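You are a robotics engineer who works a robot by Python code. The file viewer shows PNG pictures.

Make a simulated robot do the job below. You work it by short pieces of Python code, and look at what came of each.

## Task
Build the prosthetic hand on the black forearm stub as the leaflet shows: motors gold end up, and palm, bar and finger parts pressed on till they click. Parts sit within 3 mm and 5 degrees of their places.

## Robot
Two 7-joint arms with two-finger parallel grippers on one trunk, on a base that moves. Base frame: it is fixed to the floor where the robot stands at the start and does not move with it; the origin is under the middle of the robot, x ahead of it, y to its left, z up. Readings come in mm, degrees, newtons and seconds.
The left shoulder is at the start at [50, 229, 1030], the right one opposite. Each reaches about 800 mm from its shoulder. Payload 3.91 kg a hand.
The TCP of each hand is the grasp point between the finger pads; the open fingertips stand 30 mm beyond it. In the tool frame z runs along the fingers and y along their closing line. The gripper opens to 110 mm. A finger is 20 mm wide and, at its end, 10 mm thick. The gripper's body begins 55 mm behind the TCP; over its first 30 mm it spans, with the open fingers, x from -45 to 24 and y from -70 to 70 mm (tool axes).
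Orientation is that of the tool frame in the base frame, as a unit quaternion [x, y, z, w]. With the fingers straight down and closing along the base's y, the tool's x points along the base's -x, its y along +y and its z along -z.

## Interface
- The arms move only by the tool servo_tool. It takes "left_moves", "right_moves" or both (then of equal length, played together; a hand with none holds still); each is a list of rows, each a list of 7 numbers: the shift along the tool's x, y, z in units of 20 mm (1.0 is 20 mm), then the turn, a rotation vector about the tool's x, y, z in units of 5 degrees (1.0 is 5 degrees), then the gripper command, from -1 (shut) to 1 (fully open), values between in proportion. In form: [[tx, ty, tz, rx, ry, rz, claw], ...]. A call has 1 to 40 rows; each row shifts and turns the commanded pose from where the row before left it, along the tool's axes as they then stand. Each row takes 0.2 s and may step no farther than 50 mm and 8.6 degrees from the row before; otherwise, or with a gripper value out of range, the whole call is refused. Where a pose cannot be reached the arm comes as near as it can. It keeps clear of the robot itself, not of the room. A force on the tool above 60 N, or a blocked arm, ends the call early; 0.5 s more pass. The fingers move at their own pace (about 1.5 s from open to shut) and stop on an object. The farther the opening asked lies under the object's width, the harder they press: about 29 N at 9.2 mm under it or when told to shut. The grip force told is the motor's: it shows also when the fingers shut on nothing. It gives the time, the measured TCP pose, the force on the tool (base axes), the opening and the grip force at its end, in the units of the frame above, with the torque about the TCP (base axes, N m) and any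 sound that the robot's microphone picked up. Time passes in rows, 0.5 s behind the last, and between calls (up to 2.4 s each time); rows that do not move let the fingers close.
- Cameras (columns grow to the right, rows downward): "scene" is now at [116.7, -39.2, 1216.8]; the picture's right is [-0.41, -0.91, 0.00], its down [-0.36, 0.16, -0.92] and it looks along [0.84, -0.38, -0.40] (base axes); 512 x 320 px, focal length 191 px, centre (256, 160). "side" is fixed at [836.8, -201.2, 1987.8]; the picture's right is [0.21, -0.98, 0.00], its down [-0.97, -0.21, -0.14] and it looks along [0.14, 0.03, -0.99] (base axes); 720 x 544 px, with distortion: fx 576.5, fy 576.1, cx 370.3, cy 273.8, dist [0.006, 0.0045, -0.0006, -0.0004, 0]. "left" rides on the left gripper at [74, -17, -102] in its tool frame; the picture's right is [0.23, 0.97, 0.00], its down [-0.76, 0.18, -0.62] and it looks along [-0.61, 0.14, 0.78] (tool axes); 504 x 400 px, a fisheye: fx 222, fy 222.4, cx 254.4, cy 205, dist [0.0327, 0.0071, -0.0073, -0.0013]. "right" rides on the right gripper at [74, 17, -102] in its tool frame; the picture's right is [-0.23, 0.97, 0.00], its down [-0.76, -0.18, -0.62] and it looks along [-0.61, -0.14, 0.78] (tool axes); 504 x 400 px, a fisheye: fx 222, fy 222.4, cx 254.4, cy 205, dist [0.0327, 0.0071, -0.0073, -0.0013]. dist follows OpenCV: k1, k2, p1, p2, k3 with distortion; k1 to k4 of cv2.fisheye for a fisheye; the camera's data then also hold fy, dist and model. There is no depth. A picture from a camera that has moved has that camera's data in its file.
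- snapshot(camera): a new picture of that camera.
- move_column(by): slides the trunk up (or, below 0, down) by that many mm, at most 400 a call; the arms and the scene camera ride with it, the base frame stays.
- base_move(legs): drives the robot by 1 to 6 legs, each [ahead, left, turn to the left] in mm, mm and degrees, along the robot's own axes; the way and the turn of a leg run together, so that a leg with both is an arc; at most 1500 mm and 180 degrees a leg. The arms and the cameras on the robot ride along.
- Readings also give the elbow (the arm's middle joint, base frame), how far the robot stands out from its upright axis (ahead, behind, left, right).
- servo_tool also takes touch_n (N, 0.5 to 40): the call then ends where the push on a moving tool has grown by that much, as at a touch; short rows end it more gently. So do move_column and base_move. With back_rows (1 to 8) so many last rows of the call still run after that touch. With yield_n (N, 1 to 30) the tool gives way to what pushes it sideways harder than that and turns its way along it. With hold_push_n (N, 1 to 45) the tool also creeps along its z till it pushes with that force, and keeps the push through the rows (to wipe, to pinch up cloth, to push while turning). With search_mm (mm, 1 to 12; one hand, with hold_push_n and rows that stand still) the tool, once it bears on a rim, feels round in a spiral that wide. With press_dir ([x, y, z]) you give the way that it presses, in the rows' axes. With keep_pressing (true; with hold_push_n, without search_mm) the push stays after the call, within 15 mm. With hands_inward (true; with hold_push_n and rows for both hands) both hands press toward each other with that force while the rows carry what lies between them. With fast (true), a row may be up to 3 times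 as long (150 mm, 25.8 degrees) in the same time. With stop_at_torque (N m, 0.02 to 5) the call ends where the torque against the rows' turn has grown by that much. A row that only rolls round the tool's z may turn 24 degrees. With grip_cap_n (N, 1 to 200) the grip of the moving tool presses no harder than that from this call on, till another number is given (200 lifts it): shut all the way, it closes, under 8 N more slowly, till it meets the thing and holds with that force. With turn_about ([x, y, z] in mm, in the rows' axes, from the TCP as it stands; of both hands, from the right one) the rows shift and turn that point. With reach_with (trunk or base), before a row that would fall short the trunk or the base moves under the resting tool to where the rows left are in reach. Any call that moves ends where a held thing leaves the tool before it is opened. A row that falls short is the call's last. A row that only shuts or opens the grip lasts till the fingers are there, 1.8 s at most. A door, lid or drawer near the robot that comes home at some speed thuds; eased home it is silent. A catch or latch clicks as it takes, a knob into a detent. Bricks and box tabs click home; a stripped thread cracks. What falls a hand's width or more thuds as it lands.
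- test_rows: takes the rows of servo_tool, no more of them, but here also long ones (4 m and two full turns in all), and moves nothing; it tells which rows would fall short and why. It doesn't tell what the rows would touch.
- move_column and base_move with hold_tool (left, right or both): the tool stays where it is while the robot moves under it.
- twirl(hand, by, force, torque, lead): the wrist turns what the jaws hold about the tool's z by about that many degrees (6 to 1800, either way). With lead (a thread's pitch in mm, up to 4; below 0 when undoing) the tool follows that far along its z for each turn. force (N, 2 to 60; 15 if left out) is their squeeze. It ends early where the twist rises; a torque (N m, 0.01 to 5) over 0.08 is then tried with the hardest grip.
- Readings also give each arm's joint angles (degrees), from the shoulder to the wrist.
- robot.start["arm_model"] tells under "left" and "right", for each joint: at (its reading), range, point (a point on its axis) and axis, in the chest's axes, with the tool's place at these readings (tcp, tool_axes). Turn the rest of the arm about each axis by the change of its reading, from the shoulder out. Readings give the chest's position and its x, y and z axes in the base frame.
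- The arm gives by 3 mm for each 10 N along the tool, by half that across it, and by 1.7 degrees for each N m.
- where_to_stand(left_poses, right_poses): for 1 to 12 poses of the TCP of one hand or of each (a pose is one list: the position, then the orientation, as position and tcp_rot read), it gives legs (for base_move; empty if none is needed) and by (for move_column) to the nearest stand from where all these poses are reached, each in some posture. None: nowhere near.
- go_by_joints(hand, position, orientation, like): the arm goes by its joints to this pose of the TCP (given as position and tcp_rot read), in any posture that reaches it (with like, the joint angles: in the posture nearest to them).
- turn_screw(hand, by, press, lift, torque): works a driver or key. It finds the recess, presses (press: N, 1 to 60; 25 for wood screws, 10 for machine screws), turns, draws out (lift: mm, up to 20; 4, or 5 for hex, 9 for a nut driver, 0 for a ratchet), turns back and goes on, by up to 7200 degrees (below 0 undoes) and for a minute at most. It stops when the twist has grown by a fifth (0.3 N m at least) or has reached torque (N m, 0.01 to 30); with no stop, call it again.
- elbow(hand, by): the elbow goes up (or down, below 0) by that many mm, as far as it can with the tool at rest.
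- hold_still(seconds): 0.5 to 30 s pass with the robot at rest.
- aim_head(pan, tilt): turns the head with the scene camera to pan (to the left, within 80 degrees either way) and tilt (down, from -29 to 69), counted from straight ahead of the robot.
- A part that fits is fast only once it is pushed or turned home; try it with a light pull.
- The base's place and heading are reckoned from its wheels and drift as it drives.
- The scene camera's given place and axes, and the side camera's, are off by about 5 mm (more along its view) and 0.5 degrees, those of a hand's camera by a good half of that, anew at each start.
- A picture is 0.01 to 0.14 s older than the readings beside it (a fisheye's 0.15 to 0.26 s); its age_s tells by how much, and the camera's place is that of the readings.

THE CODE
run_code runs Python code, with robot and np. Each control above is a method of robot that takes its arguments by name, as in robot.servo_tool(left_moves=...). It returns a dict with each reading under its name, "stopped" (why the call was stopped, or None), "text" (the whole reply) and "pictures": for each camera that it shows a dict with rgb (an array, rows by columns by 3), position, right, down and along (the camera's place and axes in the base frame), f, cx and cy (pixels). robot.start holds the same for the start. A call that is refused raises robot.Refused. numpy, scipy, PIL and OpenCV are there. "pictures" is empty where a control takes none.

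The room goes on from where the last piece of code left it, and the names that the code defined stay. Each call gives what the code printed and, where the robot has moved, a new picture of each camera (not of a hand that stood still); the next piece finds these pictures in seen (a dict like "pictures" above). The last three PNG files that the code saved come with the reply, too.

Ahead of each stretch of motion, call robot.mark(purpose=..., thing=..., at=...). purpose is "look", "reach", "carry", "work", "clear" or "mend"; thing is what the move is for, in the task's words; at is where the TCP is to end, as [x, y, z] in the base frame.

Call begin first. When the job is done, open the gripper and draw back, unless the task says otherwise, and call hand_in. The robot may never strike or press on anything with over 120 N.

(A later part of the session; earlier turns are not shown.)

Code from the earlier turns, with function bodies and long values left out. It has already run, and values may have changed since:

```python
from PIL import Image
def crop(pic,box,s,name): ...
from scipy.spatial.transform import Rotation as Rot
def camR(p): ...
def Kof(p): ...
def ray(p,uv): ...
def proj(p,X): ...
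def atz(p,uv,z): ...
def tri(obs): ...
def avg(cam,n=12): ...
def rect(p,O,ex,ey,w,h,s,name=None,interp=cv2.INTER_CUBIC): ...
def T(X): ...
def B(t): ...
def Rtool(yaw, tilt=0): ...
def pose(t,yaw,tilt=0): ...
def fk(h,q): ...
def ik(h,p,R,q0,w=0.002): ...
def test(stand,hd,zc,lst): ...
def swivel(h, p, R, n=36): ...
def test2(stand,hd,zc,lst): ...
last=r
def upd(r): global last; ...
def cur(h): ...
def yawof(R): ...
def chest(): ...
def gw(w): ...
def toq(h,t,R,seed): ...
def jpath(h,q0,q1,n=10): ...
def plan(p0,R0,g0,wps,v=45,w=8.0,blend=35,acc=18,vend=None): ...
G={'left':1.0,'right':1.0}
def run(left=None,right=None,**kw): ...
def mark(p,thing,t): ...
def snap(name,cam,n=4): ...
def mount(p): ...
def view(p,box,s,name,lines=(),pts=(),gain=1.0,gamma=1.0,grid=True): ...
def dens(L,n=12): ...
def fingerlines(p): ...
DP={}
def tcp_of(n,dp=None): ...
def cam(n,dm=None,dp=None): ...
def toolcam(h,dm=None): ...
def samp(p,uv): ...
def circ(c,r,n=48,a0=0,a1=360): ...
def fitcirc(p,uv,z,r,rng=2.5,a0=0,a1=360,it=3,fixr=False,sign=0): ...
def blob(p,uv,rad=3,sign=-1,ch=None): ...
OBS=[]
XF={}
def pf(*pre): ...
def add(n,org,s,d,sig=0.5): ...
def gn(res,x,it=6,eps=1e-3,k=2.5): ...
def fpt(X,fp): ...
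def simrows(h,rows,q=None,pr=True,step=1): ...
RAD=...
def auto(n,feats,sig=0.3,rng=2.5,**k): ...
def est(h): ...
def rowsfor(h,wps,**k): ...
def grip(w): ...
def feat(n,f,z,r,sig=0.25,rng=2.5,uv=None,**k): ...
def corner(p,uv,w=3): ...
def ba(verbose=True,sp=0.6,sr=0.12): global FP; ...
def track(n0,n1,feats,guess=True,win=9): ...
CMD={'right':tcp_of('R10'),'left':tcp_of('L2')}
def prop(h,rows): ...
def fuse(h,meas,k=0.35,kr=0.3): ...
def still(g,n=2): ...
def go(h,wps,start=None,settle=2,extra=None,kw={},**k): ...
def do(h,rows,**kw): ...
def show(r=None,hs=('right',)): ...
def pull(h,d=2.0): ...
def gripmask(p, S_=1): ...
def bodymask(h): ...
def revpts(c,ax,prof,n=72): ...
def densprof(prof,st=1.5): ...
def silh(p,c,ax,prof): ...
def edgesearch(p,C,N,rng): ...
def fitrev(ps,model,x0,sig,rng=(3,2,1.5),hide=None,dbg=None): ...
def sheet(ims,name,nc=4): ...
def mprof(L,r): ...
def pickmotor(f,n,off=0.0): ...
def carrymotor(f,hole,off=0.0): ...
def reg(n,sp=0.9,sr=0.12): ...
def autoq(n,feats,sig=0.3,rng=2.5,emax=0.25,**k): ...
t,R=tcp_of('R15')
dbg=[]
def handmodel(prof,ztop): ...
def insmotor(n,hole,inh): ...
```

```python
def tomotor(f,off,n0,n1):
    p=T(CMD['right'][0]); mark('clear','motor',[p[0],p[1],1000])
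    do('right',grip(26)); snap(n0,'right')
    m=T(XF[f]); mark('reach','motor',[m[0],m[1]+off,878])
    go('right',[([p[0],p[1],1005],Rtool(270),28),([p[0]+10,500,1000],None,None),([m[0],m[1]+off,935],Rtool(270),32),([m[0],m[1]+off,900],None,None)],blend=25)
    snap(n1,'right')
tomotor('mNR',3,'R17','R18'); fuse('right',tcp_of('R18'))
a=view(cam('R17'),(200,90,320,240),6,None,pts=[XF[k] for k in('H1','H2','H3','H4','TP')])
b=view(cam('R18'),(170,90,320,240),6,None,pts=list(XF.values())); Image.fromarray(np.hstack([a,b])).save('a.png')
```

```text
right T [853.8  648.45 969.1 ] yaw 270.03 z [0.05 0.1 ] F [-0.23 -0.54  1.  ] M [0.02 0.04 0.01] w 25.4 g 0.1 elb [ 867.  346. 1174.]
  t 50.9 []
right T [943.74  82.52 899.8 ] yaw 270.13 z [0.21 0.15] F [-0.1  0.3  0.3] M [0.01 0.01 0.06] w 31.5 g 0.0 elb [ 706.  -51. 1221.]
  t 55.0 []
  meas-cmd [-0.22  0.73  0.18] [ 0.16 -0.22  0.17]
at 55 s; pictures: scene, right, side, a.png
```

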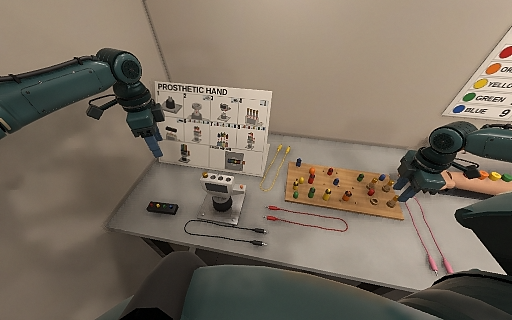

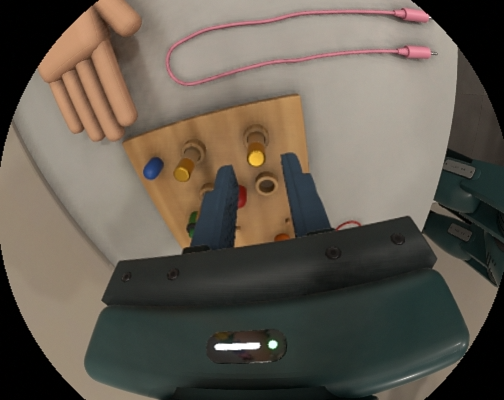

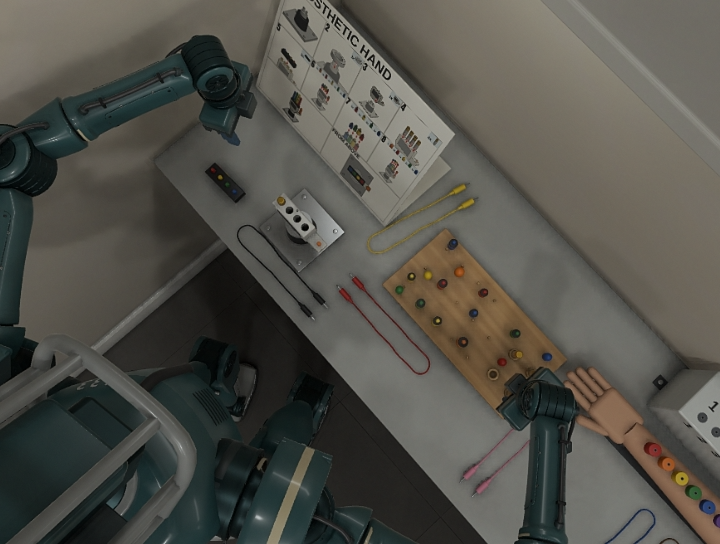

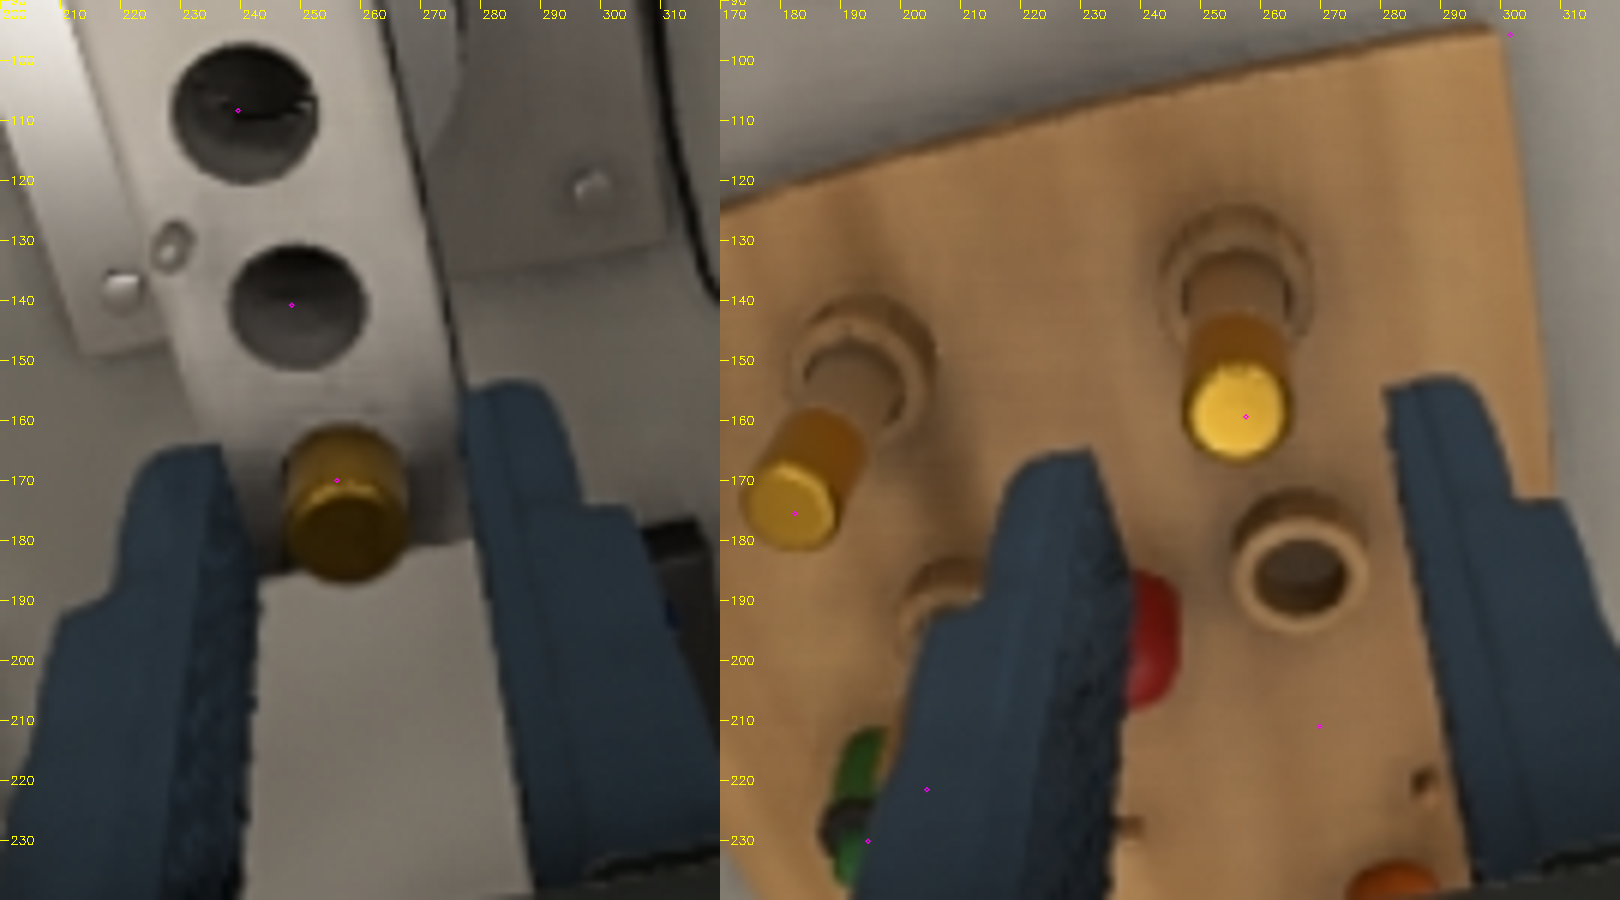

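```python
add('R18',(170,90),6,dict(mNR=(517,413),mFR=(70,508)),0.3); fuse('right',reg('R18'),0.2,0.1)
pickmotor('mNR','R18',3)
snap('R19','right'); fuse('right',tcp_of('R19'))
if 10<last['right_width']<16:
    carrymotor('mNR','H3',3); snap('R20','right')
    autoq('R20',['H1','H2','TP'],0.2); autoq('R20',['H3'],0.3,a0=200,a1=340,fixr=True); fuse('right',reg('R20'))
    dbg=[]; x=fitrev(cam('R20'),handmodel(mprof(48,6.5),T(tcp_of('R19')[0])[2]-858.2),[3,0,0,0,0],[1.5,.6,.5,.4,.3],dbg=dbg); print(x)
    a=view(cam('R19'),(200,90,320,240),6,None,pts=list(XF.values())); b=view(cam('R20'),(200,90,320,240),6,None,[circ(XF['H4']+[0,0,10],6.5)],pts=[XF[k] for k in('H1','H2','H3','H4','TP')]); Image.fromarray(np.hstack([a,b])).save('a.png'); sheet(dbg,'b.png')
```

```text
reg R18 dp [-0.86  0.36  0.74] [ 0.   -0.01  0.02] res {'mNR': 0.2, 'mFR': 0.2} tcp [943.66  84.3  900.92] z [0.23 0.17] yaw 270.19
  meas-cmd [-1.    0.83  0.86] [ 0.12 -0.17  0.14]
right T [944.62  82.17 877.2 ] yaw 269.62 z [-0.26  0.  ] F [-0.54 -0.27  0.5 ] M [ 0.    0.03 -0.01] w 12.7 g 29.9 elb [ 720.  -47. 1218.]
  t 56.6 []
  meas-cmd [-0.78  0.54 -0.25] [ 0.2   0.08 -0.23]
right T [ 855.15  628.41 1011.1 ] yaw 270.13 z [-0.05  0.15] F [ 0.39 -0.71 -0.4 ] M [0.05 0.04 0.01] w 12.7 g 29.0 elb [ 875.  328. 1194.]
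  t 60.7 []
   R20 [('H1', [-0.7, 0.3], np.float64(7.3)), ('H2', [-0.7, -0.1], np.float64(7.3)), ('TP', [-0.5, 0.6], np.float64(4.0))]
   R20 [('H3', [-0.7, 0.2], 7.5)]
  reg R20 dp [-0.63 -0.17  0.79] [-0.04  0.01  0.  ] res {'H1': 0.1, 'H2': 0.2, 'TP': 0.1, 'H3': 0.1} tcp [ 855.38  629.75 1011.33] z [-0.07  0.13] yaw 270.10
  meas-cmd [ 0.76  2.01 -2.67] [0.13 0.07 0.1 ]
(array([ 2.48, -0.21, -0.13,  0.09, -0.05]), array([0.26, 0.22, 0.31, 0.31, 0.29]), 0.1935419657316786, 70)
at 61 s; pictures: scene, right, side, a.png, b.png
```

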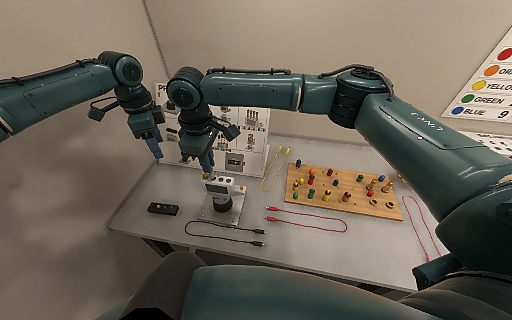

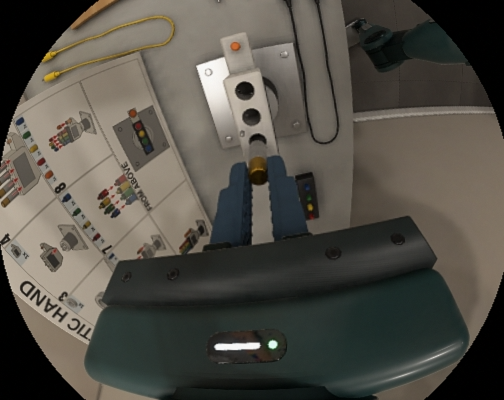

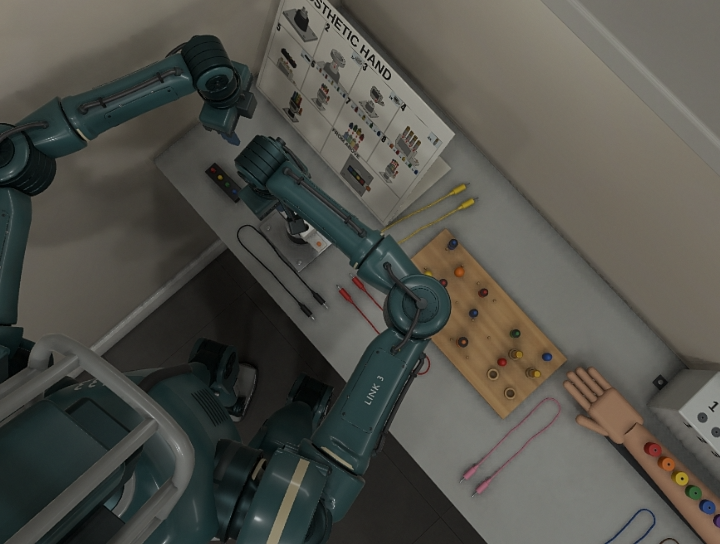

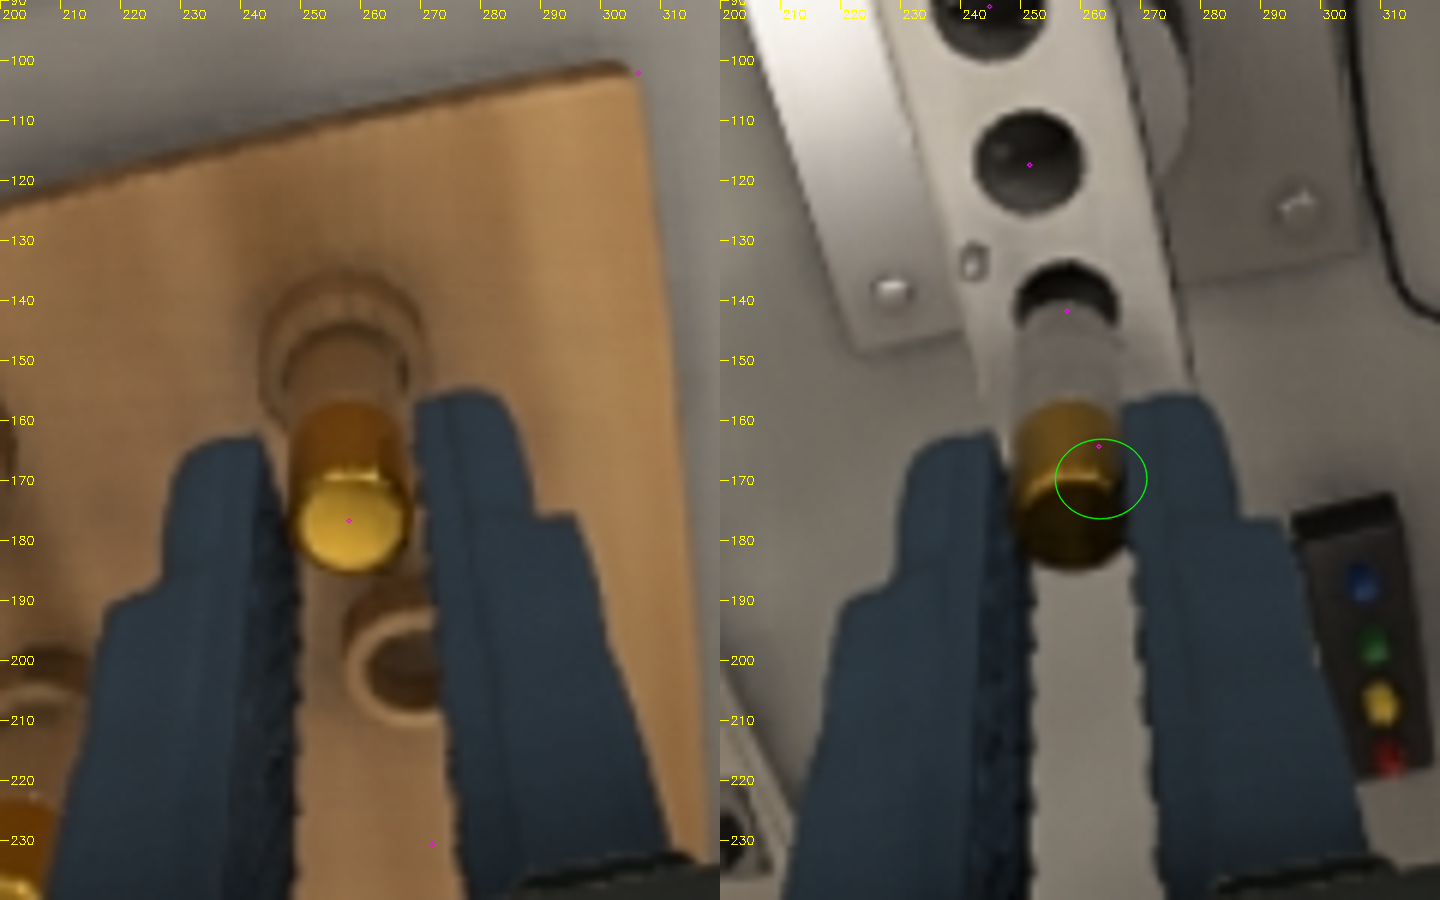

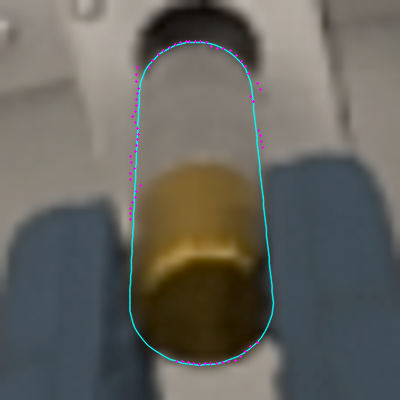

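```python
COV={h:np.diag([.8**2]*3+[np.radians(.17)**2]*3) for h in('left','right')}
def skew(v): return np.array([[0,-v[2],v[1]],[v[2],0,-v[0]],[-v[1],v[0],0]])
def prop(h,rows):
    p,R=CMD[h]; p0=p
    for row in rows: p=p+R.apply(np.array(row[:3])*20); R=R*Rot.from_rotvec(np.radians(np.array(row[3:6])*5))
    CMD[h]=(p,R); F=np.eye(6); F[:3,3:]=-skew(p-p0); COV[h]=F@COV[h]@F.T+np.diag([.15**2]*3+[np.radians(.015)**2]*3)
def fuse(h,meas,*a,sp=0.8,sr=0.18):
    p,R=CMD[h]; y=np.r_[meas[0]-p,(meas[1]*R.inv()).as_rotvec()]; print('  meas-cmd',T(y[:3]),T(np.degrees(y[3:])))
    K=COV[h]@np.linalg.inv(COV[h]+np.diag([sp**2]*3+[np.radians(sr)**2]*3)); d=K@y; COV[h]=(np.eye(6)-K)@COV[h]
    CMD[h]=(p+d[:3],Rot.from_rotvec(d[3:])*R)
def do(h,rows,**kw):
    r=run(**{h:rows},**kw); prop(h,rows); txt=r['text']
    if 'commanded pose is now the measured' in txt:
        CMD[h]=(cur(h)[0],Rot.concatenate([cur(h)[1],CMD[h][1]]).mean()); COV[h]=np.diag([1.**2]*3+[np.radians(.2)**2]*3)
    elif r['stopped'] or kw.get('hold_push_n'):
        p,R=CMD[h]; m=cur(h)[0]; z=R.apply([0,0,1.]); CMD[h]=(p+z*((m-p)@z+0.3*(-np.array(r[h+'_contact_force'])@z)),R); COV[h][2,2]+=1
    return r
def go(h,wps,start=None,settle=2,extra=None,kw={},**k):
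    p,R=CMD[h]
    if start is not None: p=start[0]
    rows=plan(p,R,G[h],wps,**k)
    if extra: rows=rows+extra
    rows=rows+still(rows[-1][6],settle)
    return do(h,rows,**kw)
# the last long move tells the tilt of the commanded frame
dv=B([855-944.7,627.7-83.2,1014-878.4]); err=B([0.76+1.0*0,2.0,-2.67])*1.0
dth=np.cross(dv,err)/(dv@dv)*0.6; CMD['right']=(tcp_of('R20')[0],Rot.from_rotvec(dth)*CMD['right'][1]); print(T(np.degrees(dth)),T(CMD['right'][1].as_matrix()[:,2])*57.3,yawof(CMD['right'][1]))
def insmotor(n,hole,inh):
    t,R=tcp_of(n); h=T(XF[hole]); d=T(Rtool(270).apply([inh[0],inh[1],0])); tg=h[:2]-d[:2]; print('target',tg,'now',T(t))
    mark('carry','motor',[*tg,970.2])
    return go('right',[([*tg,min(1009,T(t)[2]-2.5)],Rtool(270),None),([*tg,970.2],None,None)],start=(t,R),settle=0,v=5,acc=4,blend=1.5,kw=dict(touch_n=4))
r=insmotor('R20','H3',(2.4,-0.15))
snap('R21','right')
view(cam('R21'),(200,90,320,240),6,'a.png',pts=[XF[k] for k in('H1','H2','H3','H4','TP')])
```

```text
[-0.18 -0.01 -0.06] [ -0.01  -0.15 -57.3 ] 269.9677673716521
target [854.47 627.13] now [ 855.38  629.75 1011.33]
right T [ 855.19  624.61 1004.5 ] yaw 270.18 z [0.05 0.36] F [ 1.01  1.85 -1.  ] M [ 0.11  0.03 -0.04] w 12.7 g 29.2 elb [ 878.  323. 1190.]
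  t 62.1 ["stopped in row 4 (right hand): the force on the tool changed by as much as was asked; the commanded pose now lies on the row's line, as far along as the tool got"]
at 62 s; pictures: scene, right, side, a.png
```

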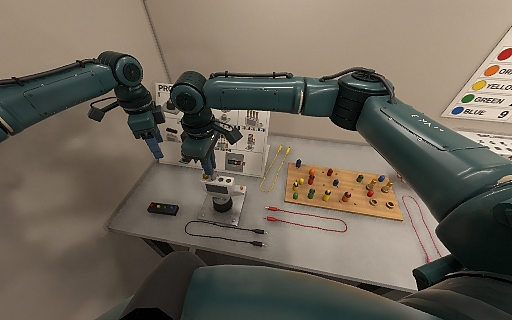

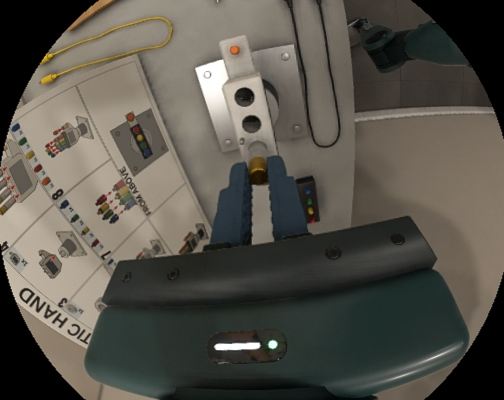

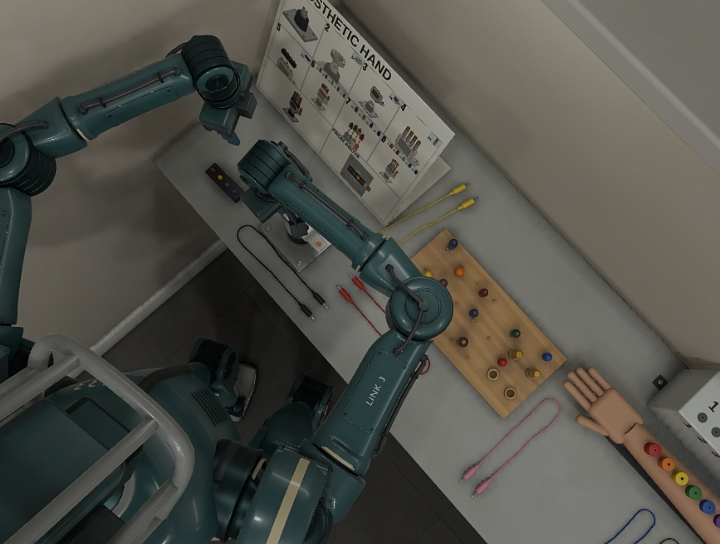

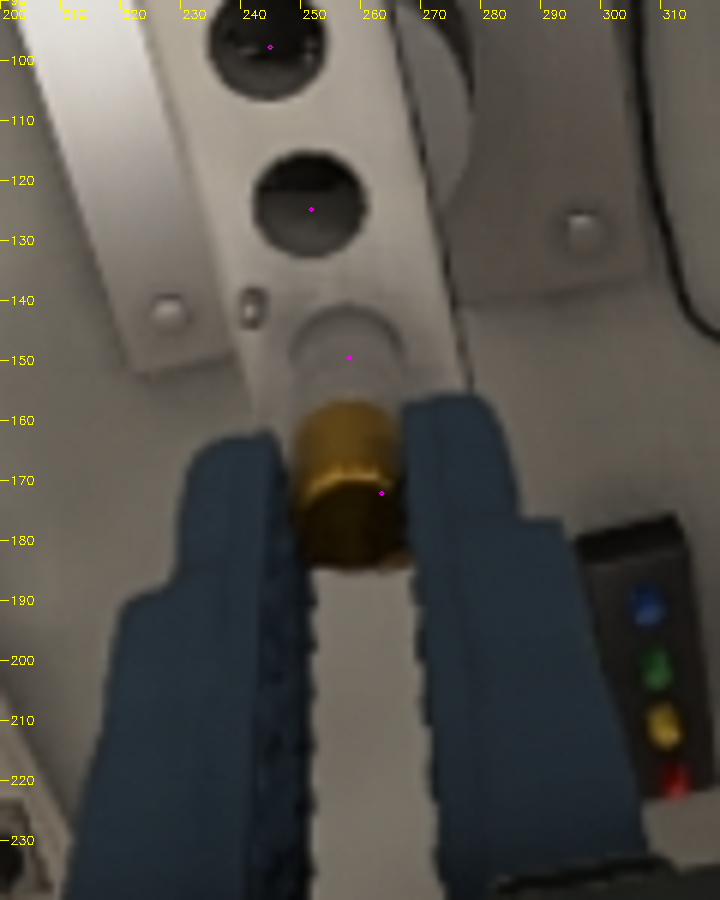

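```python
autoq('R21',['H1','H2','TP'],0.2); t,R=reg('R21'); print('cmd',T(CMD['right'][0]))
dbg=[]; x=fitrev(cam('R21'),handmodel(mprof(48,6.5),19.0),[2.4,0,0,0,0],[1.5,.6,.5,.4,.3],dbg=dbg); print(x)
print('bottom',T(t+R.apply([2.5,-0.15,67])),T(XF['H3']))
print(last['right_joint angles'])
```

```text
R21 [('H1', [-0.5, -0.5], np.float64(7.4)), ('H2', [-0.3, -0.5], np.float64(7.4)), ('TP', [-0.4, -0.5], np.float64(3.9))]
  reg R21 dp [-0.19  0.43  0.04] [ 0.01  0.   -0.  ] res {'H1': 0.1, 'H2': 0.0, 'TP': 0.0} tcp [ 854.46  625.93 1004.13] z [0.05 0.46] yaw 270.16
cmd [ 854.47  627.13 1004.8 ]
(array([ 2.52, -0.21,  0.38,  0.11,  0.04]), array([0.26, 0.23, 0.32, 0.32, 0.29]), 0.2479199543485296, 71)
bottom [854.68 623.97 937.11] [854.62 624.73 939.19]
[84.3, 14.3, -87.4, 85.4, 84.2, -90.4, 8.4]
at 62 s; pictures: none, as the robot has not moved
```

```python
fuse('right',(t,R))
go('right',[([854.45,627.15,1002.5],Rtool(270),None),([854.45,627.15,970.2],None,None)],start=(t,R),settle=0,v=5,acc=3,blend=1,kw=dict(touch_n=5))
snap('R22','right')
view(cam('R22'),(200,90,320,240),6,'a.png',pts=[XF[k] for k in('H1','H2','H3','H4','TP')])
```

```text
meas-cmd [-0.01 -1.21 -0.67] [ 0.46 -0.05  0.16]
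right T [856.12 626.89 970.2 ] yaw 270.03 z [ 0.1  -0.05] F [-0.29  0.4  -0.5 ] M [0.01 0.03 0.  ] w 12.7 g 29.1 elb [ 877.  325. 1173.]
  t 64.1 []
at 64 s; pictures: scene, right, side, a.png
```

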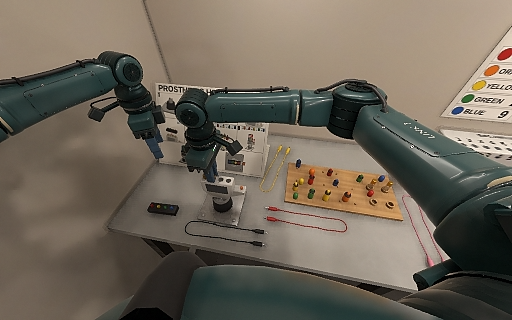

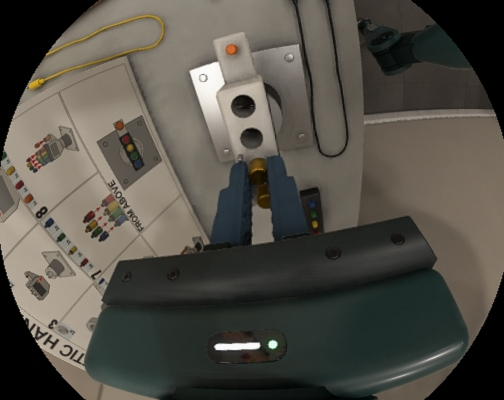

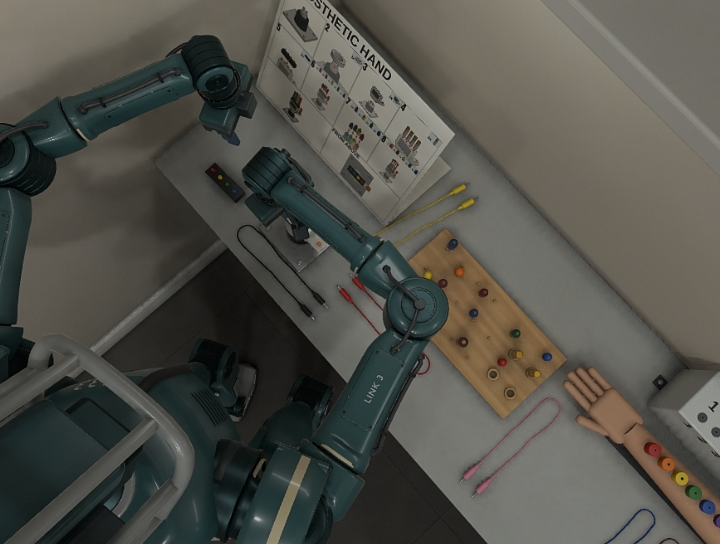

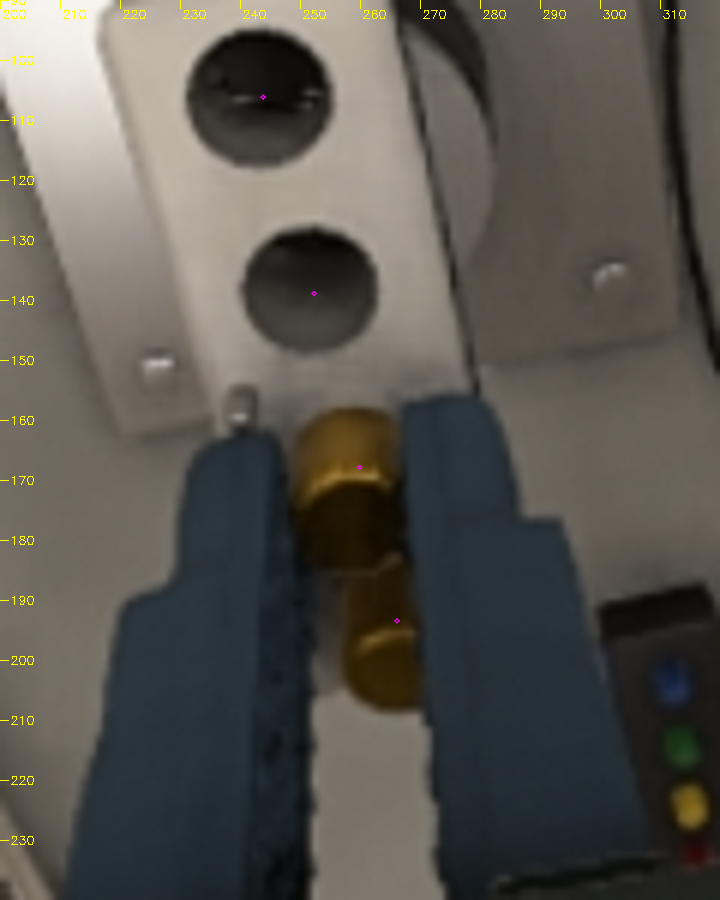

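```python
autoq('R22',['H1','H2','TP'],0.2); fuse('right',reg('R22'))
tomotor('mFL',-3.5,'R23','R24')
a=view(cam('R23'),(200,90,320,240),6,None,[circ(XF['H4']+[0,0,10.5],5.8),circ(XF['H3']+[0,0,10.5],5.8)],pts=[XF[k] for k in('H1','H2','H3','H4','TP')])
b=view(cam('R24'),(170,70,320,220),6,None,pts=list(XF.values())); Image.fromarray(np.hstack([a,b])).save('a.png')
```

```text
R22 [('H1', [-0.6, 0.5], np.float64(7.3)), ('H2', [-0.5, -0.1], np.float64(7.3)), ('TP', [-0.4, 1.3], np.float64(3.9))]
  reg R22 dp [-0.53 -0.56  1.65] [-0.05  0.01 -0.04] res {'H1': 0.1, 'H2': 0.2, 'TP': 0.1} tcp [855.17 626.68 972.02] z [ 0.11 -0.03] yaw 270.01
  meas-cmd [ 0.71 -1.13  1.64] [-0.03 -0.11  0.01]
right T [856.26 626.87 970.1 ] yaw 270.03 z [ 0.1  -0.05] F [-0.26  0.18  0.3 ] M [-0.07 -0.04 -0.05] w 25.3 g 0.0 elb [ 877.  325. 1173.]
  t 64.6 []
right T [1004.44  122.83  902.5 ] yaw 269.92 z [-0.05 -0.36] F [-0.79  0.41 -0.4 ] M [ 0.02  0.01 -0.01] w 31.6 g 0.1 elb [ 766.  -17. 1204.]
  t 68.5 []
at 69 s; pictures: scene, right, side, a.png
```

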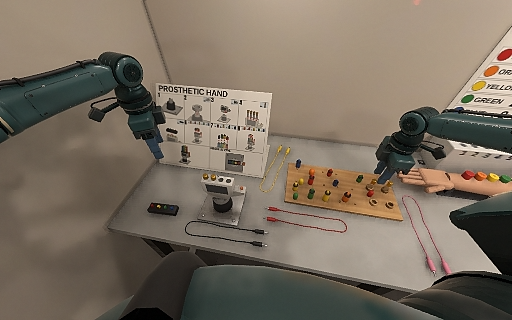

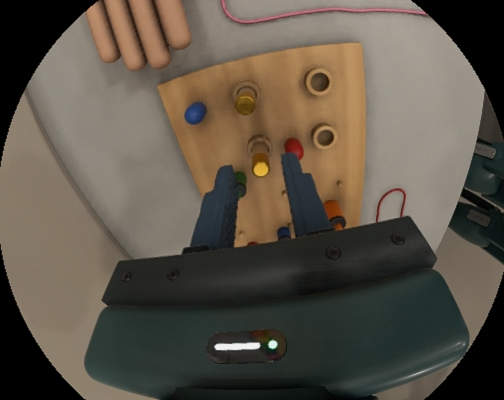

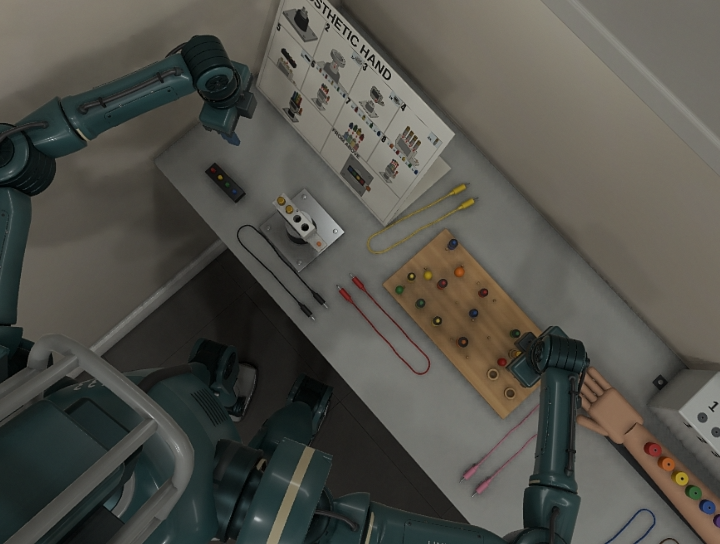

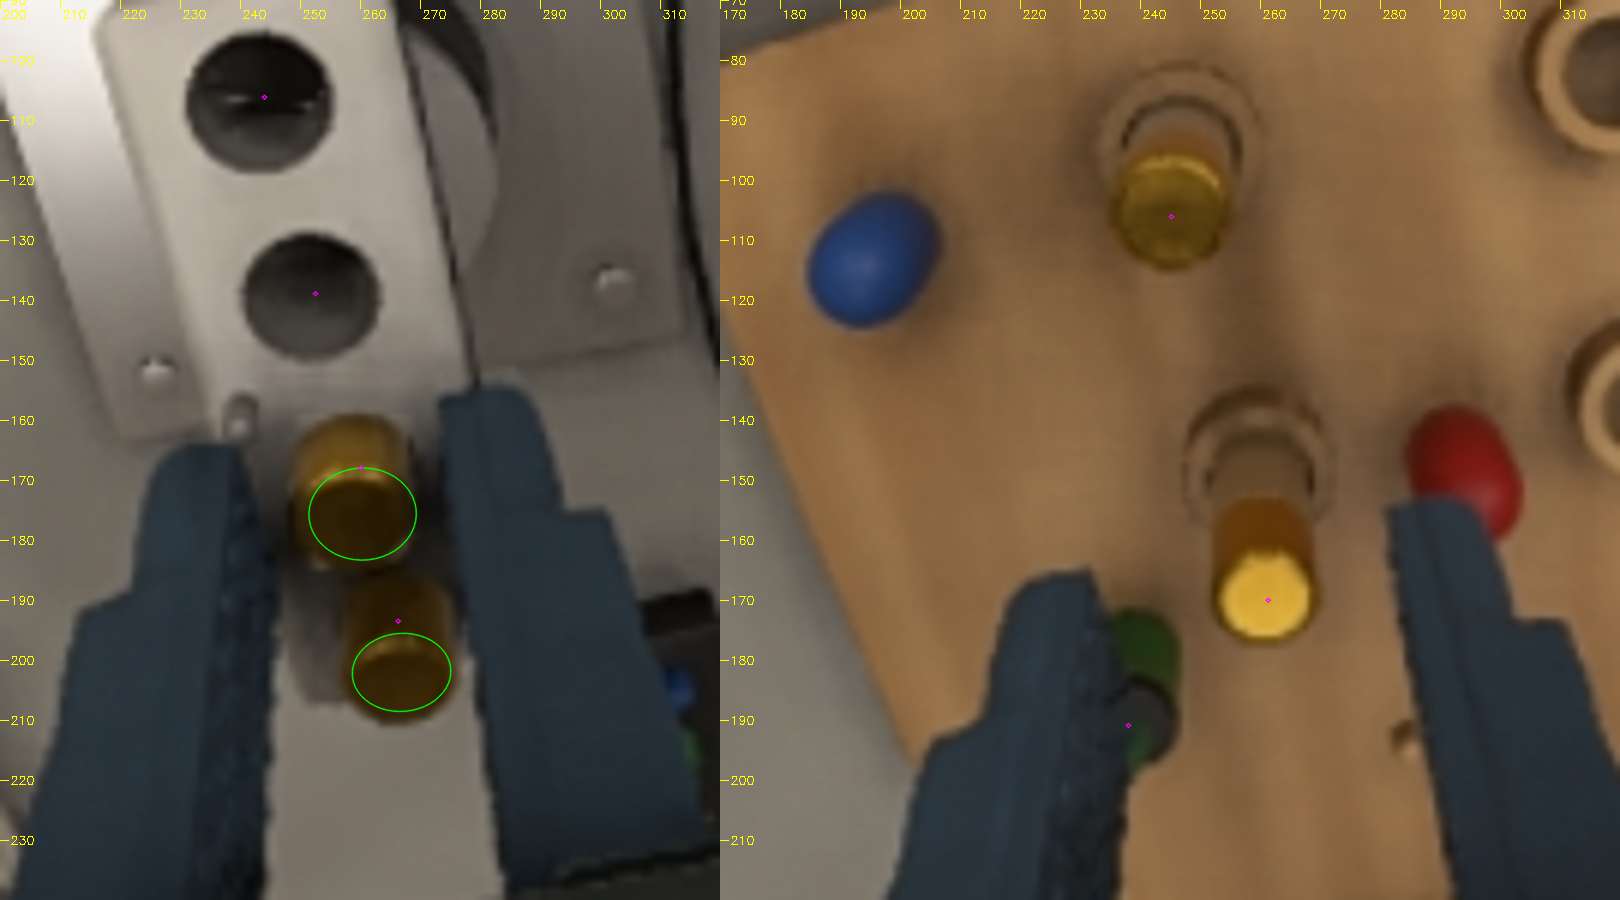

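```python
add('R24',(170,70),6,dict(mFL=(546,599),mFR=(451,211)),0.3); fuse('right',reg('R24'))
print(last['chest position'],last['chest axes'],last['robot x, y, heading'])
pickmotor('mFL','R24',-3.5)
snap('R25','right'); fuse('right',tcp_of('R25'))
if 10<last['right_width']<16:
    carrymotor('mFL','H2',-3.5); snap('R26','right')
    print(last['chest position'],last['chest axes'],last['robot x, y, heading'])
    autoq('R26',['H1','TP'],0.2); autoq('R26',['H2'],0.3,a0=200,a1=340,fixr=True); autoq('R26',['sFR','sNR'],0.5,emax=0.35); fuse('right',reg('R26'))
    dbg=[]; x=fitrev(cam('R26'),handmodel(mprof(48,6.5),T(tcp_of('R25')[0])[2]-858.2),[-3,0,0,0,0],[1.5,.6,.5,.4,.3],dbg=dbg); print(x)
    a=view(cam('R25'),(200,90,320,240),6,None,pts=list(XF.values())); b=view(cam('R26'),(200,90,320,240),6,None,pts=[XF[k] for k in('H1','H2','H3','H4','TP')]); Image.fromarray(np.hstack([a,b])).save('a.png'); sheet(dbg,'b.png')
```

```text
reg R24 dp [ 0.03  0.55 -0.46] [-0.   -0.    0.04] res {'mFL': 0.3, 'mFR': 0.3} tcp [1005.48  124.26  901.56] z [-0.07 -0.26] yaw 269.95
  meas-cmd [ 0.65 -2.16  1.56] [-0.26  0.07 -0.05]
[593.4, 79.4, 1223.0] [[0.9894, -0.1454, 0.0], [0.1454, 0.9894, 0.0], [0.0, 0.0, 1.0]] [590.5, 76.1, -8.6]
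right T [1004.89  126.12  878.4 ] yaw 269.92 z [-0.2  0.1] F [ 0.02  0.14 -0.6 ] M [ 0.03  0.01 -0.01] w 12.8 g 29.3 elb [ 771.  -11. 1199.]
  t 70.4 []
  meas-cmd [ 0.37 -1.15  0.24] [ 0.13  0.18 -0.08]
right T [ 855.47  598.72 1014.4 ] yaw 269.92 z [-0.2  0.1] F [ 0.43  0.43 -0.1 ] M [-0.01  0.04 -0.02] w 12.8 g 28.9 elb [ 887.  298. 1193.]
  t 74.3 []
[593.8, 78.6, 1222.3] [[0.9894, -0.1453, 0.0], [0.1453, 0.9894, 0.0], [0.0, 0.0, 1.0]] [590.5, 76.1, -8.6]
   R26 [('H1', [-0.6, 0.1], np.float64(7.3)), ('TP', [-0.4, 0.2], np.float64(4.0))]
   R26 [('H2', [-0.4, 0.1], 7.5)]
   reject sFR [-0.4  0.1] 5.46 0.07
   reject sNR [-0.2 -0.1] 3.95 0.11
   R26 []
  reg R26 dp [-0.44 -0.08  0.24] [-0.01  0.    0.01] res {'H1': 0.1, 'TP': 0.1, 'H2': 0.0} tcp [ 855.43  599.01 1014.66] z [-0.2   0.07] yaw 269.89
  meas-cmd [ 0.57 -0.31  0.66] [ 0.07  0.2  -0.11]
(array([-3.78, -0.23, -0.12,  0.15, -0.05]), array([0.27, 0.22, 0.32, 0.31, 0.29]), 0.24083779557914595, 67)
at 74 s; pictures: scene, right, side, a.png, b.png
```

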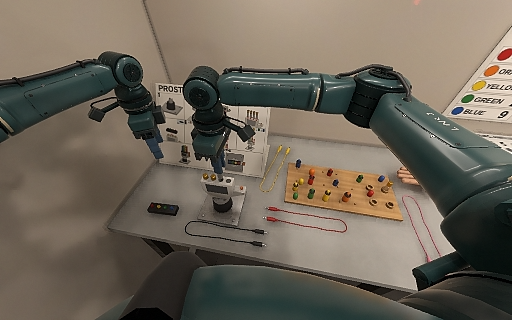

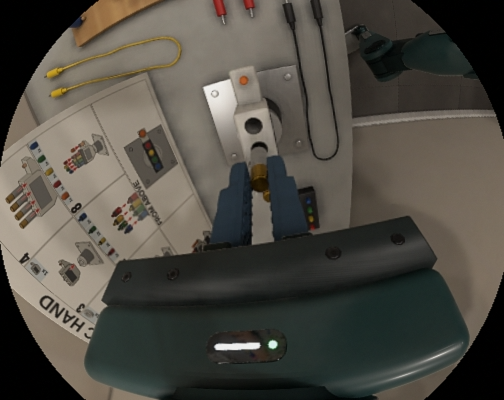

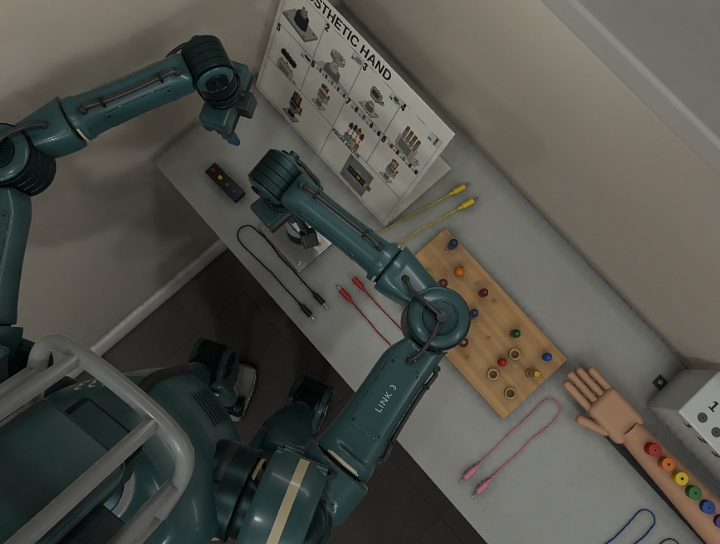

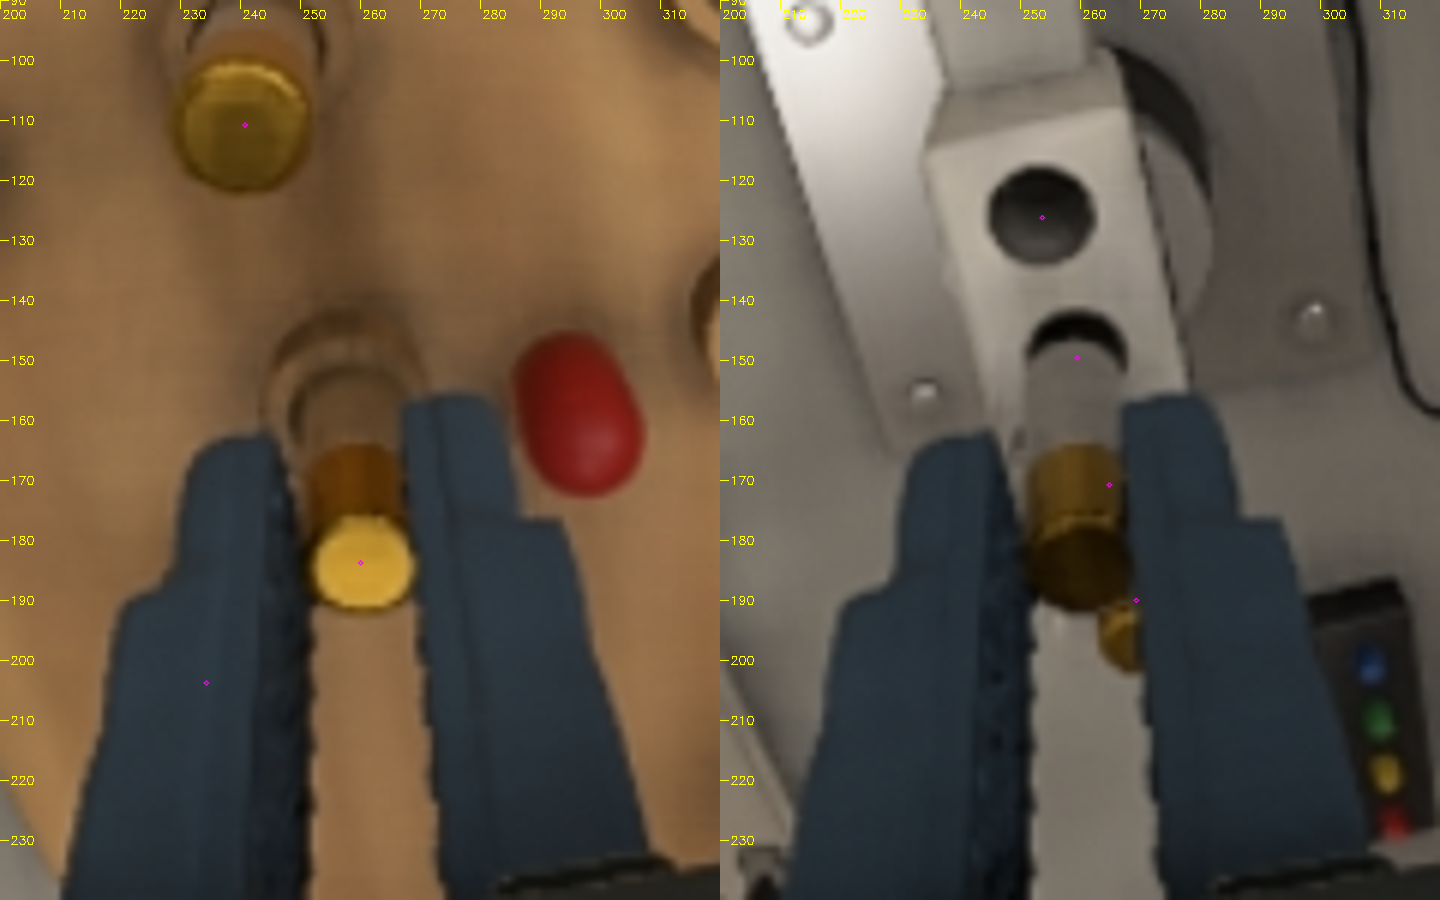

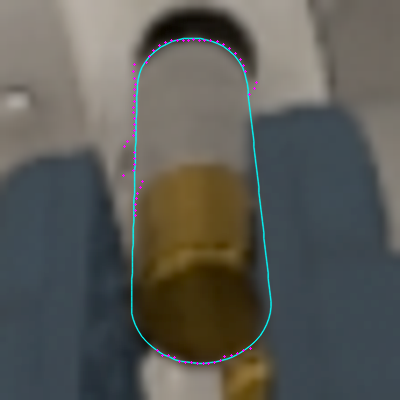

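```python
r=insmotor('R26','H2',(-3.75,-0.1))
snap('R27','right')
view(cam('R27'),(200,90,320,240),6,'a.png',pts=[XF[k] for k in('H1','H2','H3','H4','TP')])
```

```text
target [854.76 599.07] now [ 855.43  599.01 1014.66]
right T [854.84 597.89 970.1 ] yaw 269.92 z [-0.1   0.05] F [ 0.35 -0.49  2.1 ] M [0.01 0.02 0.02] w 12.8 g 28.5 elb [ 882.  301. 1173.]
  t 76.8 []
at 77 s; pictures: scene, right, side, a.png
```

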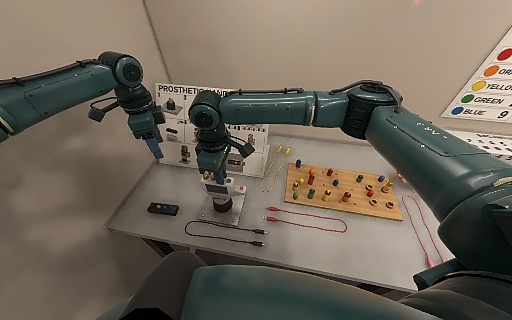

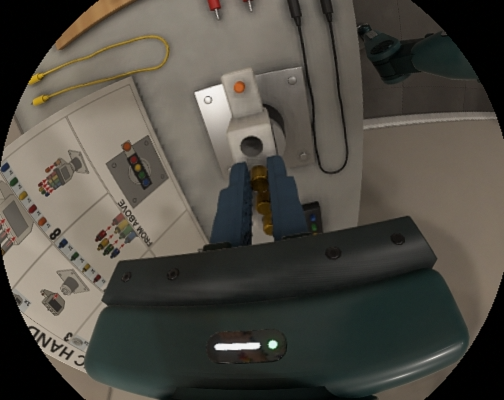

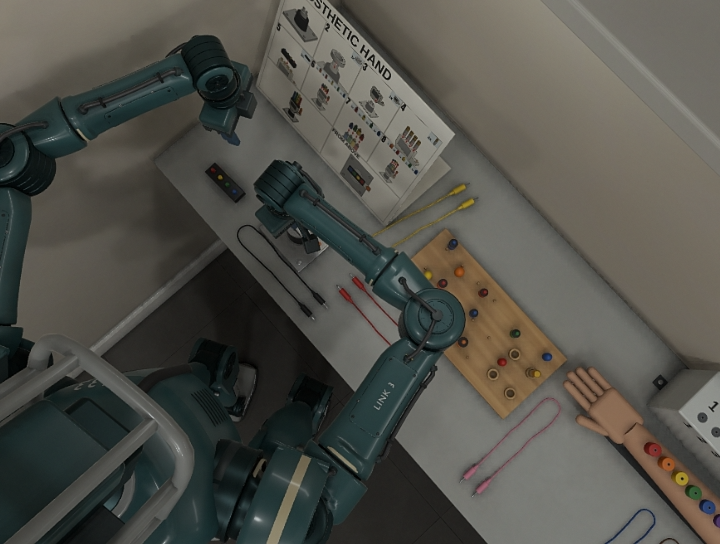

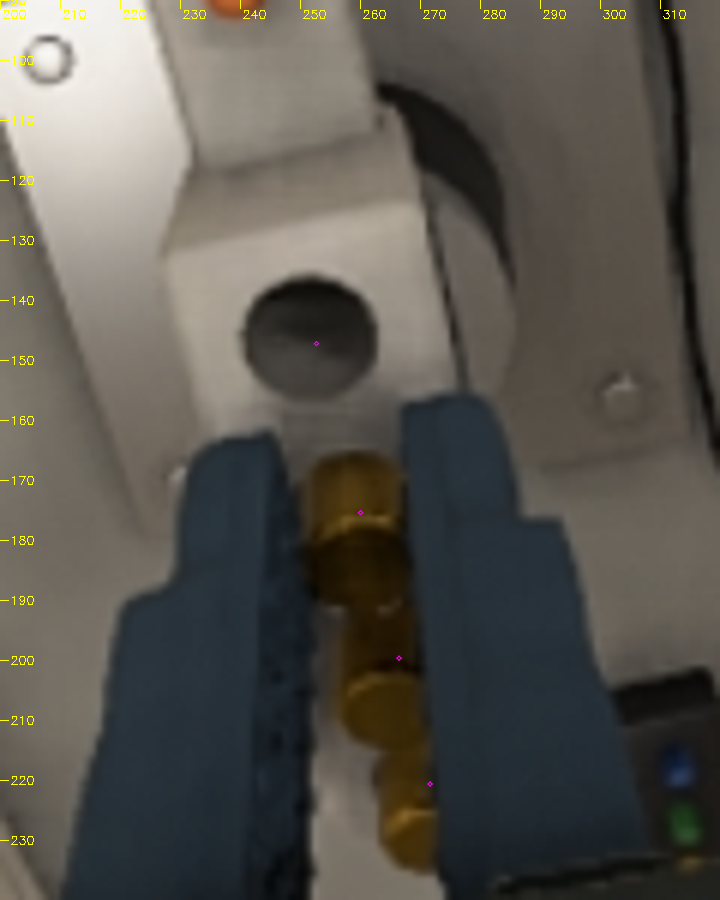

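```python
tomotor('mFR',0,'R28','R29')
b=view(cam('R29'),(170,70,320,220),6,'a.png',pts=list(XF.values()))
print(fitcirc(cam('R29'),proj(cam('R29'),XF['mFR'])[0],858.2,5.8,sign=-1))
```

```text
right T [854.73 598.55 968.6 ] yaw 269.92 z [-0.1   0.05] F [-0.29  0.4   0.6 ] M [0.04 0.01 0.01] w 26.5 g 0.1 elb [ 881.  298. 1171.]
  t 77.4 []
right T [1004.77   77.32  897.6 ] yaw 270.13 z [-0.15  0.21] F [-0.18 -0.26 -0.8 ] M [-0.01 -0.02 -0.01] w 31.6 g 0.1 elb [ 750.  -29. 1212.]
  t 81.3 []
(array([259.18, 165.99]), array([ 858.58, -526.41,  858.2 ]), np.float64(5.476178203702183), 0.07626295912789574)
at 81 s; pictures: scene, right, side, a.png
```

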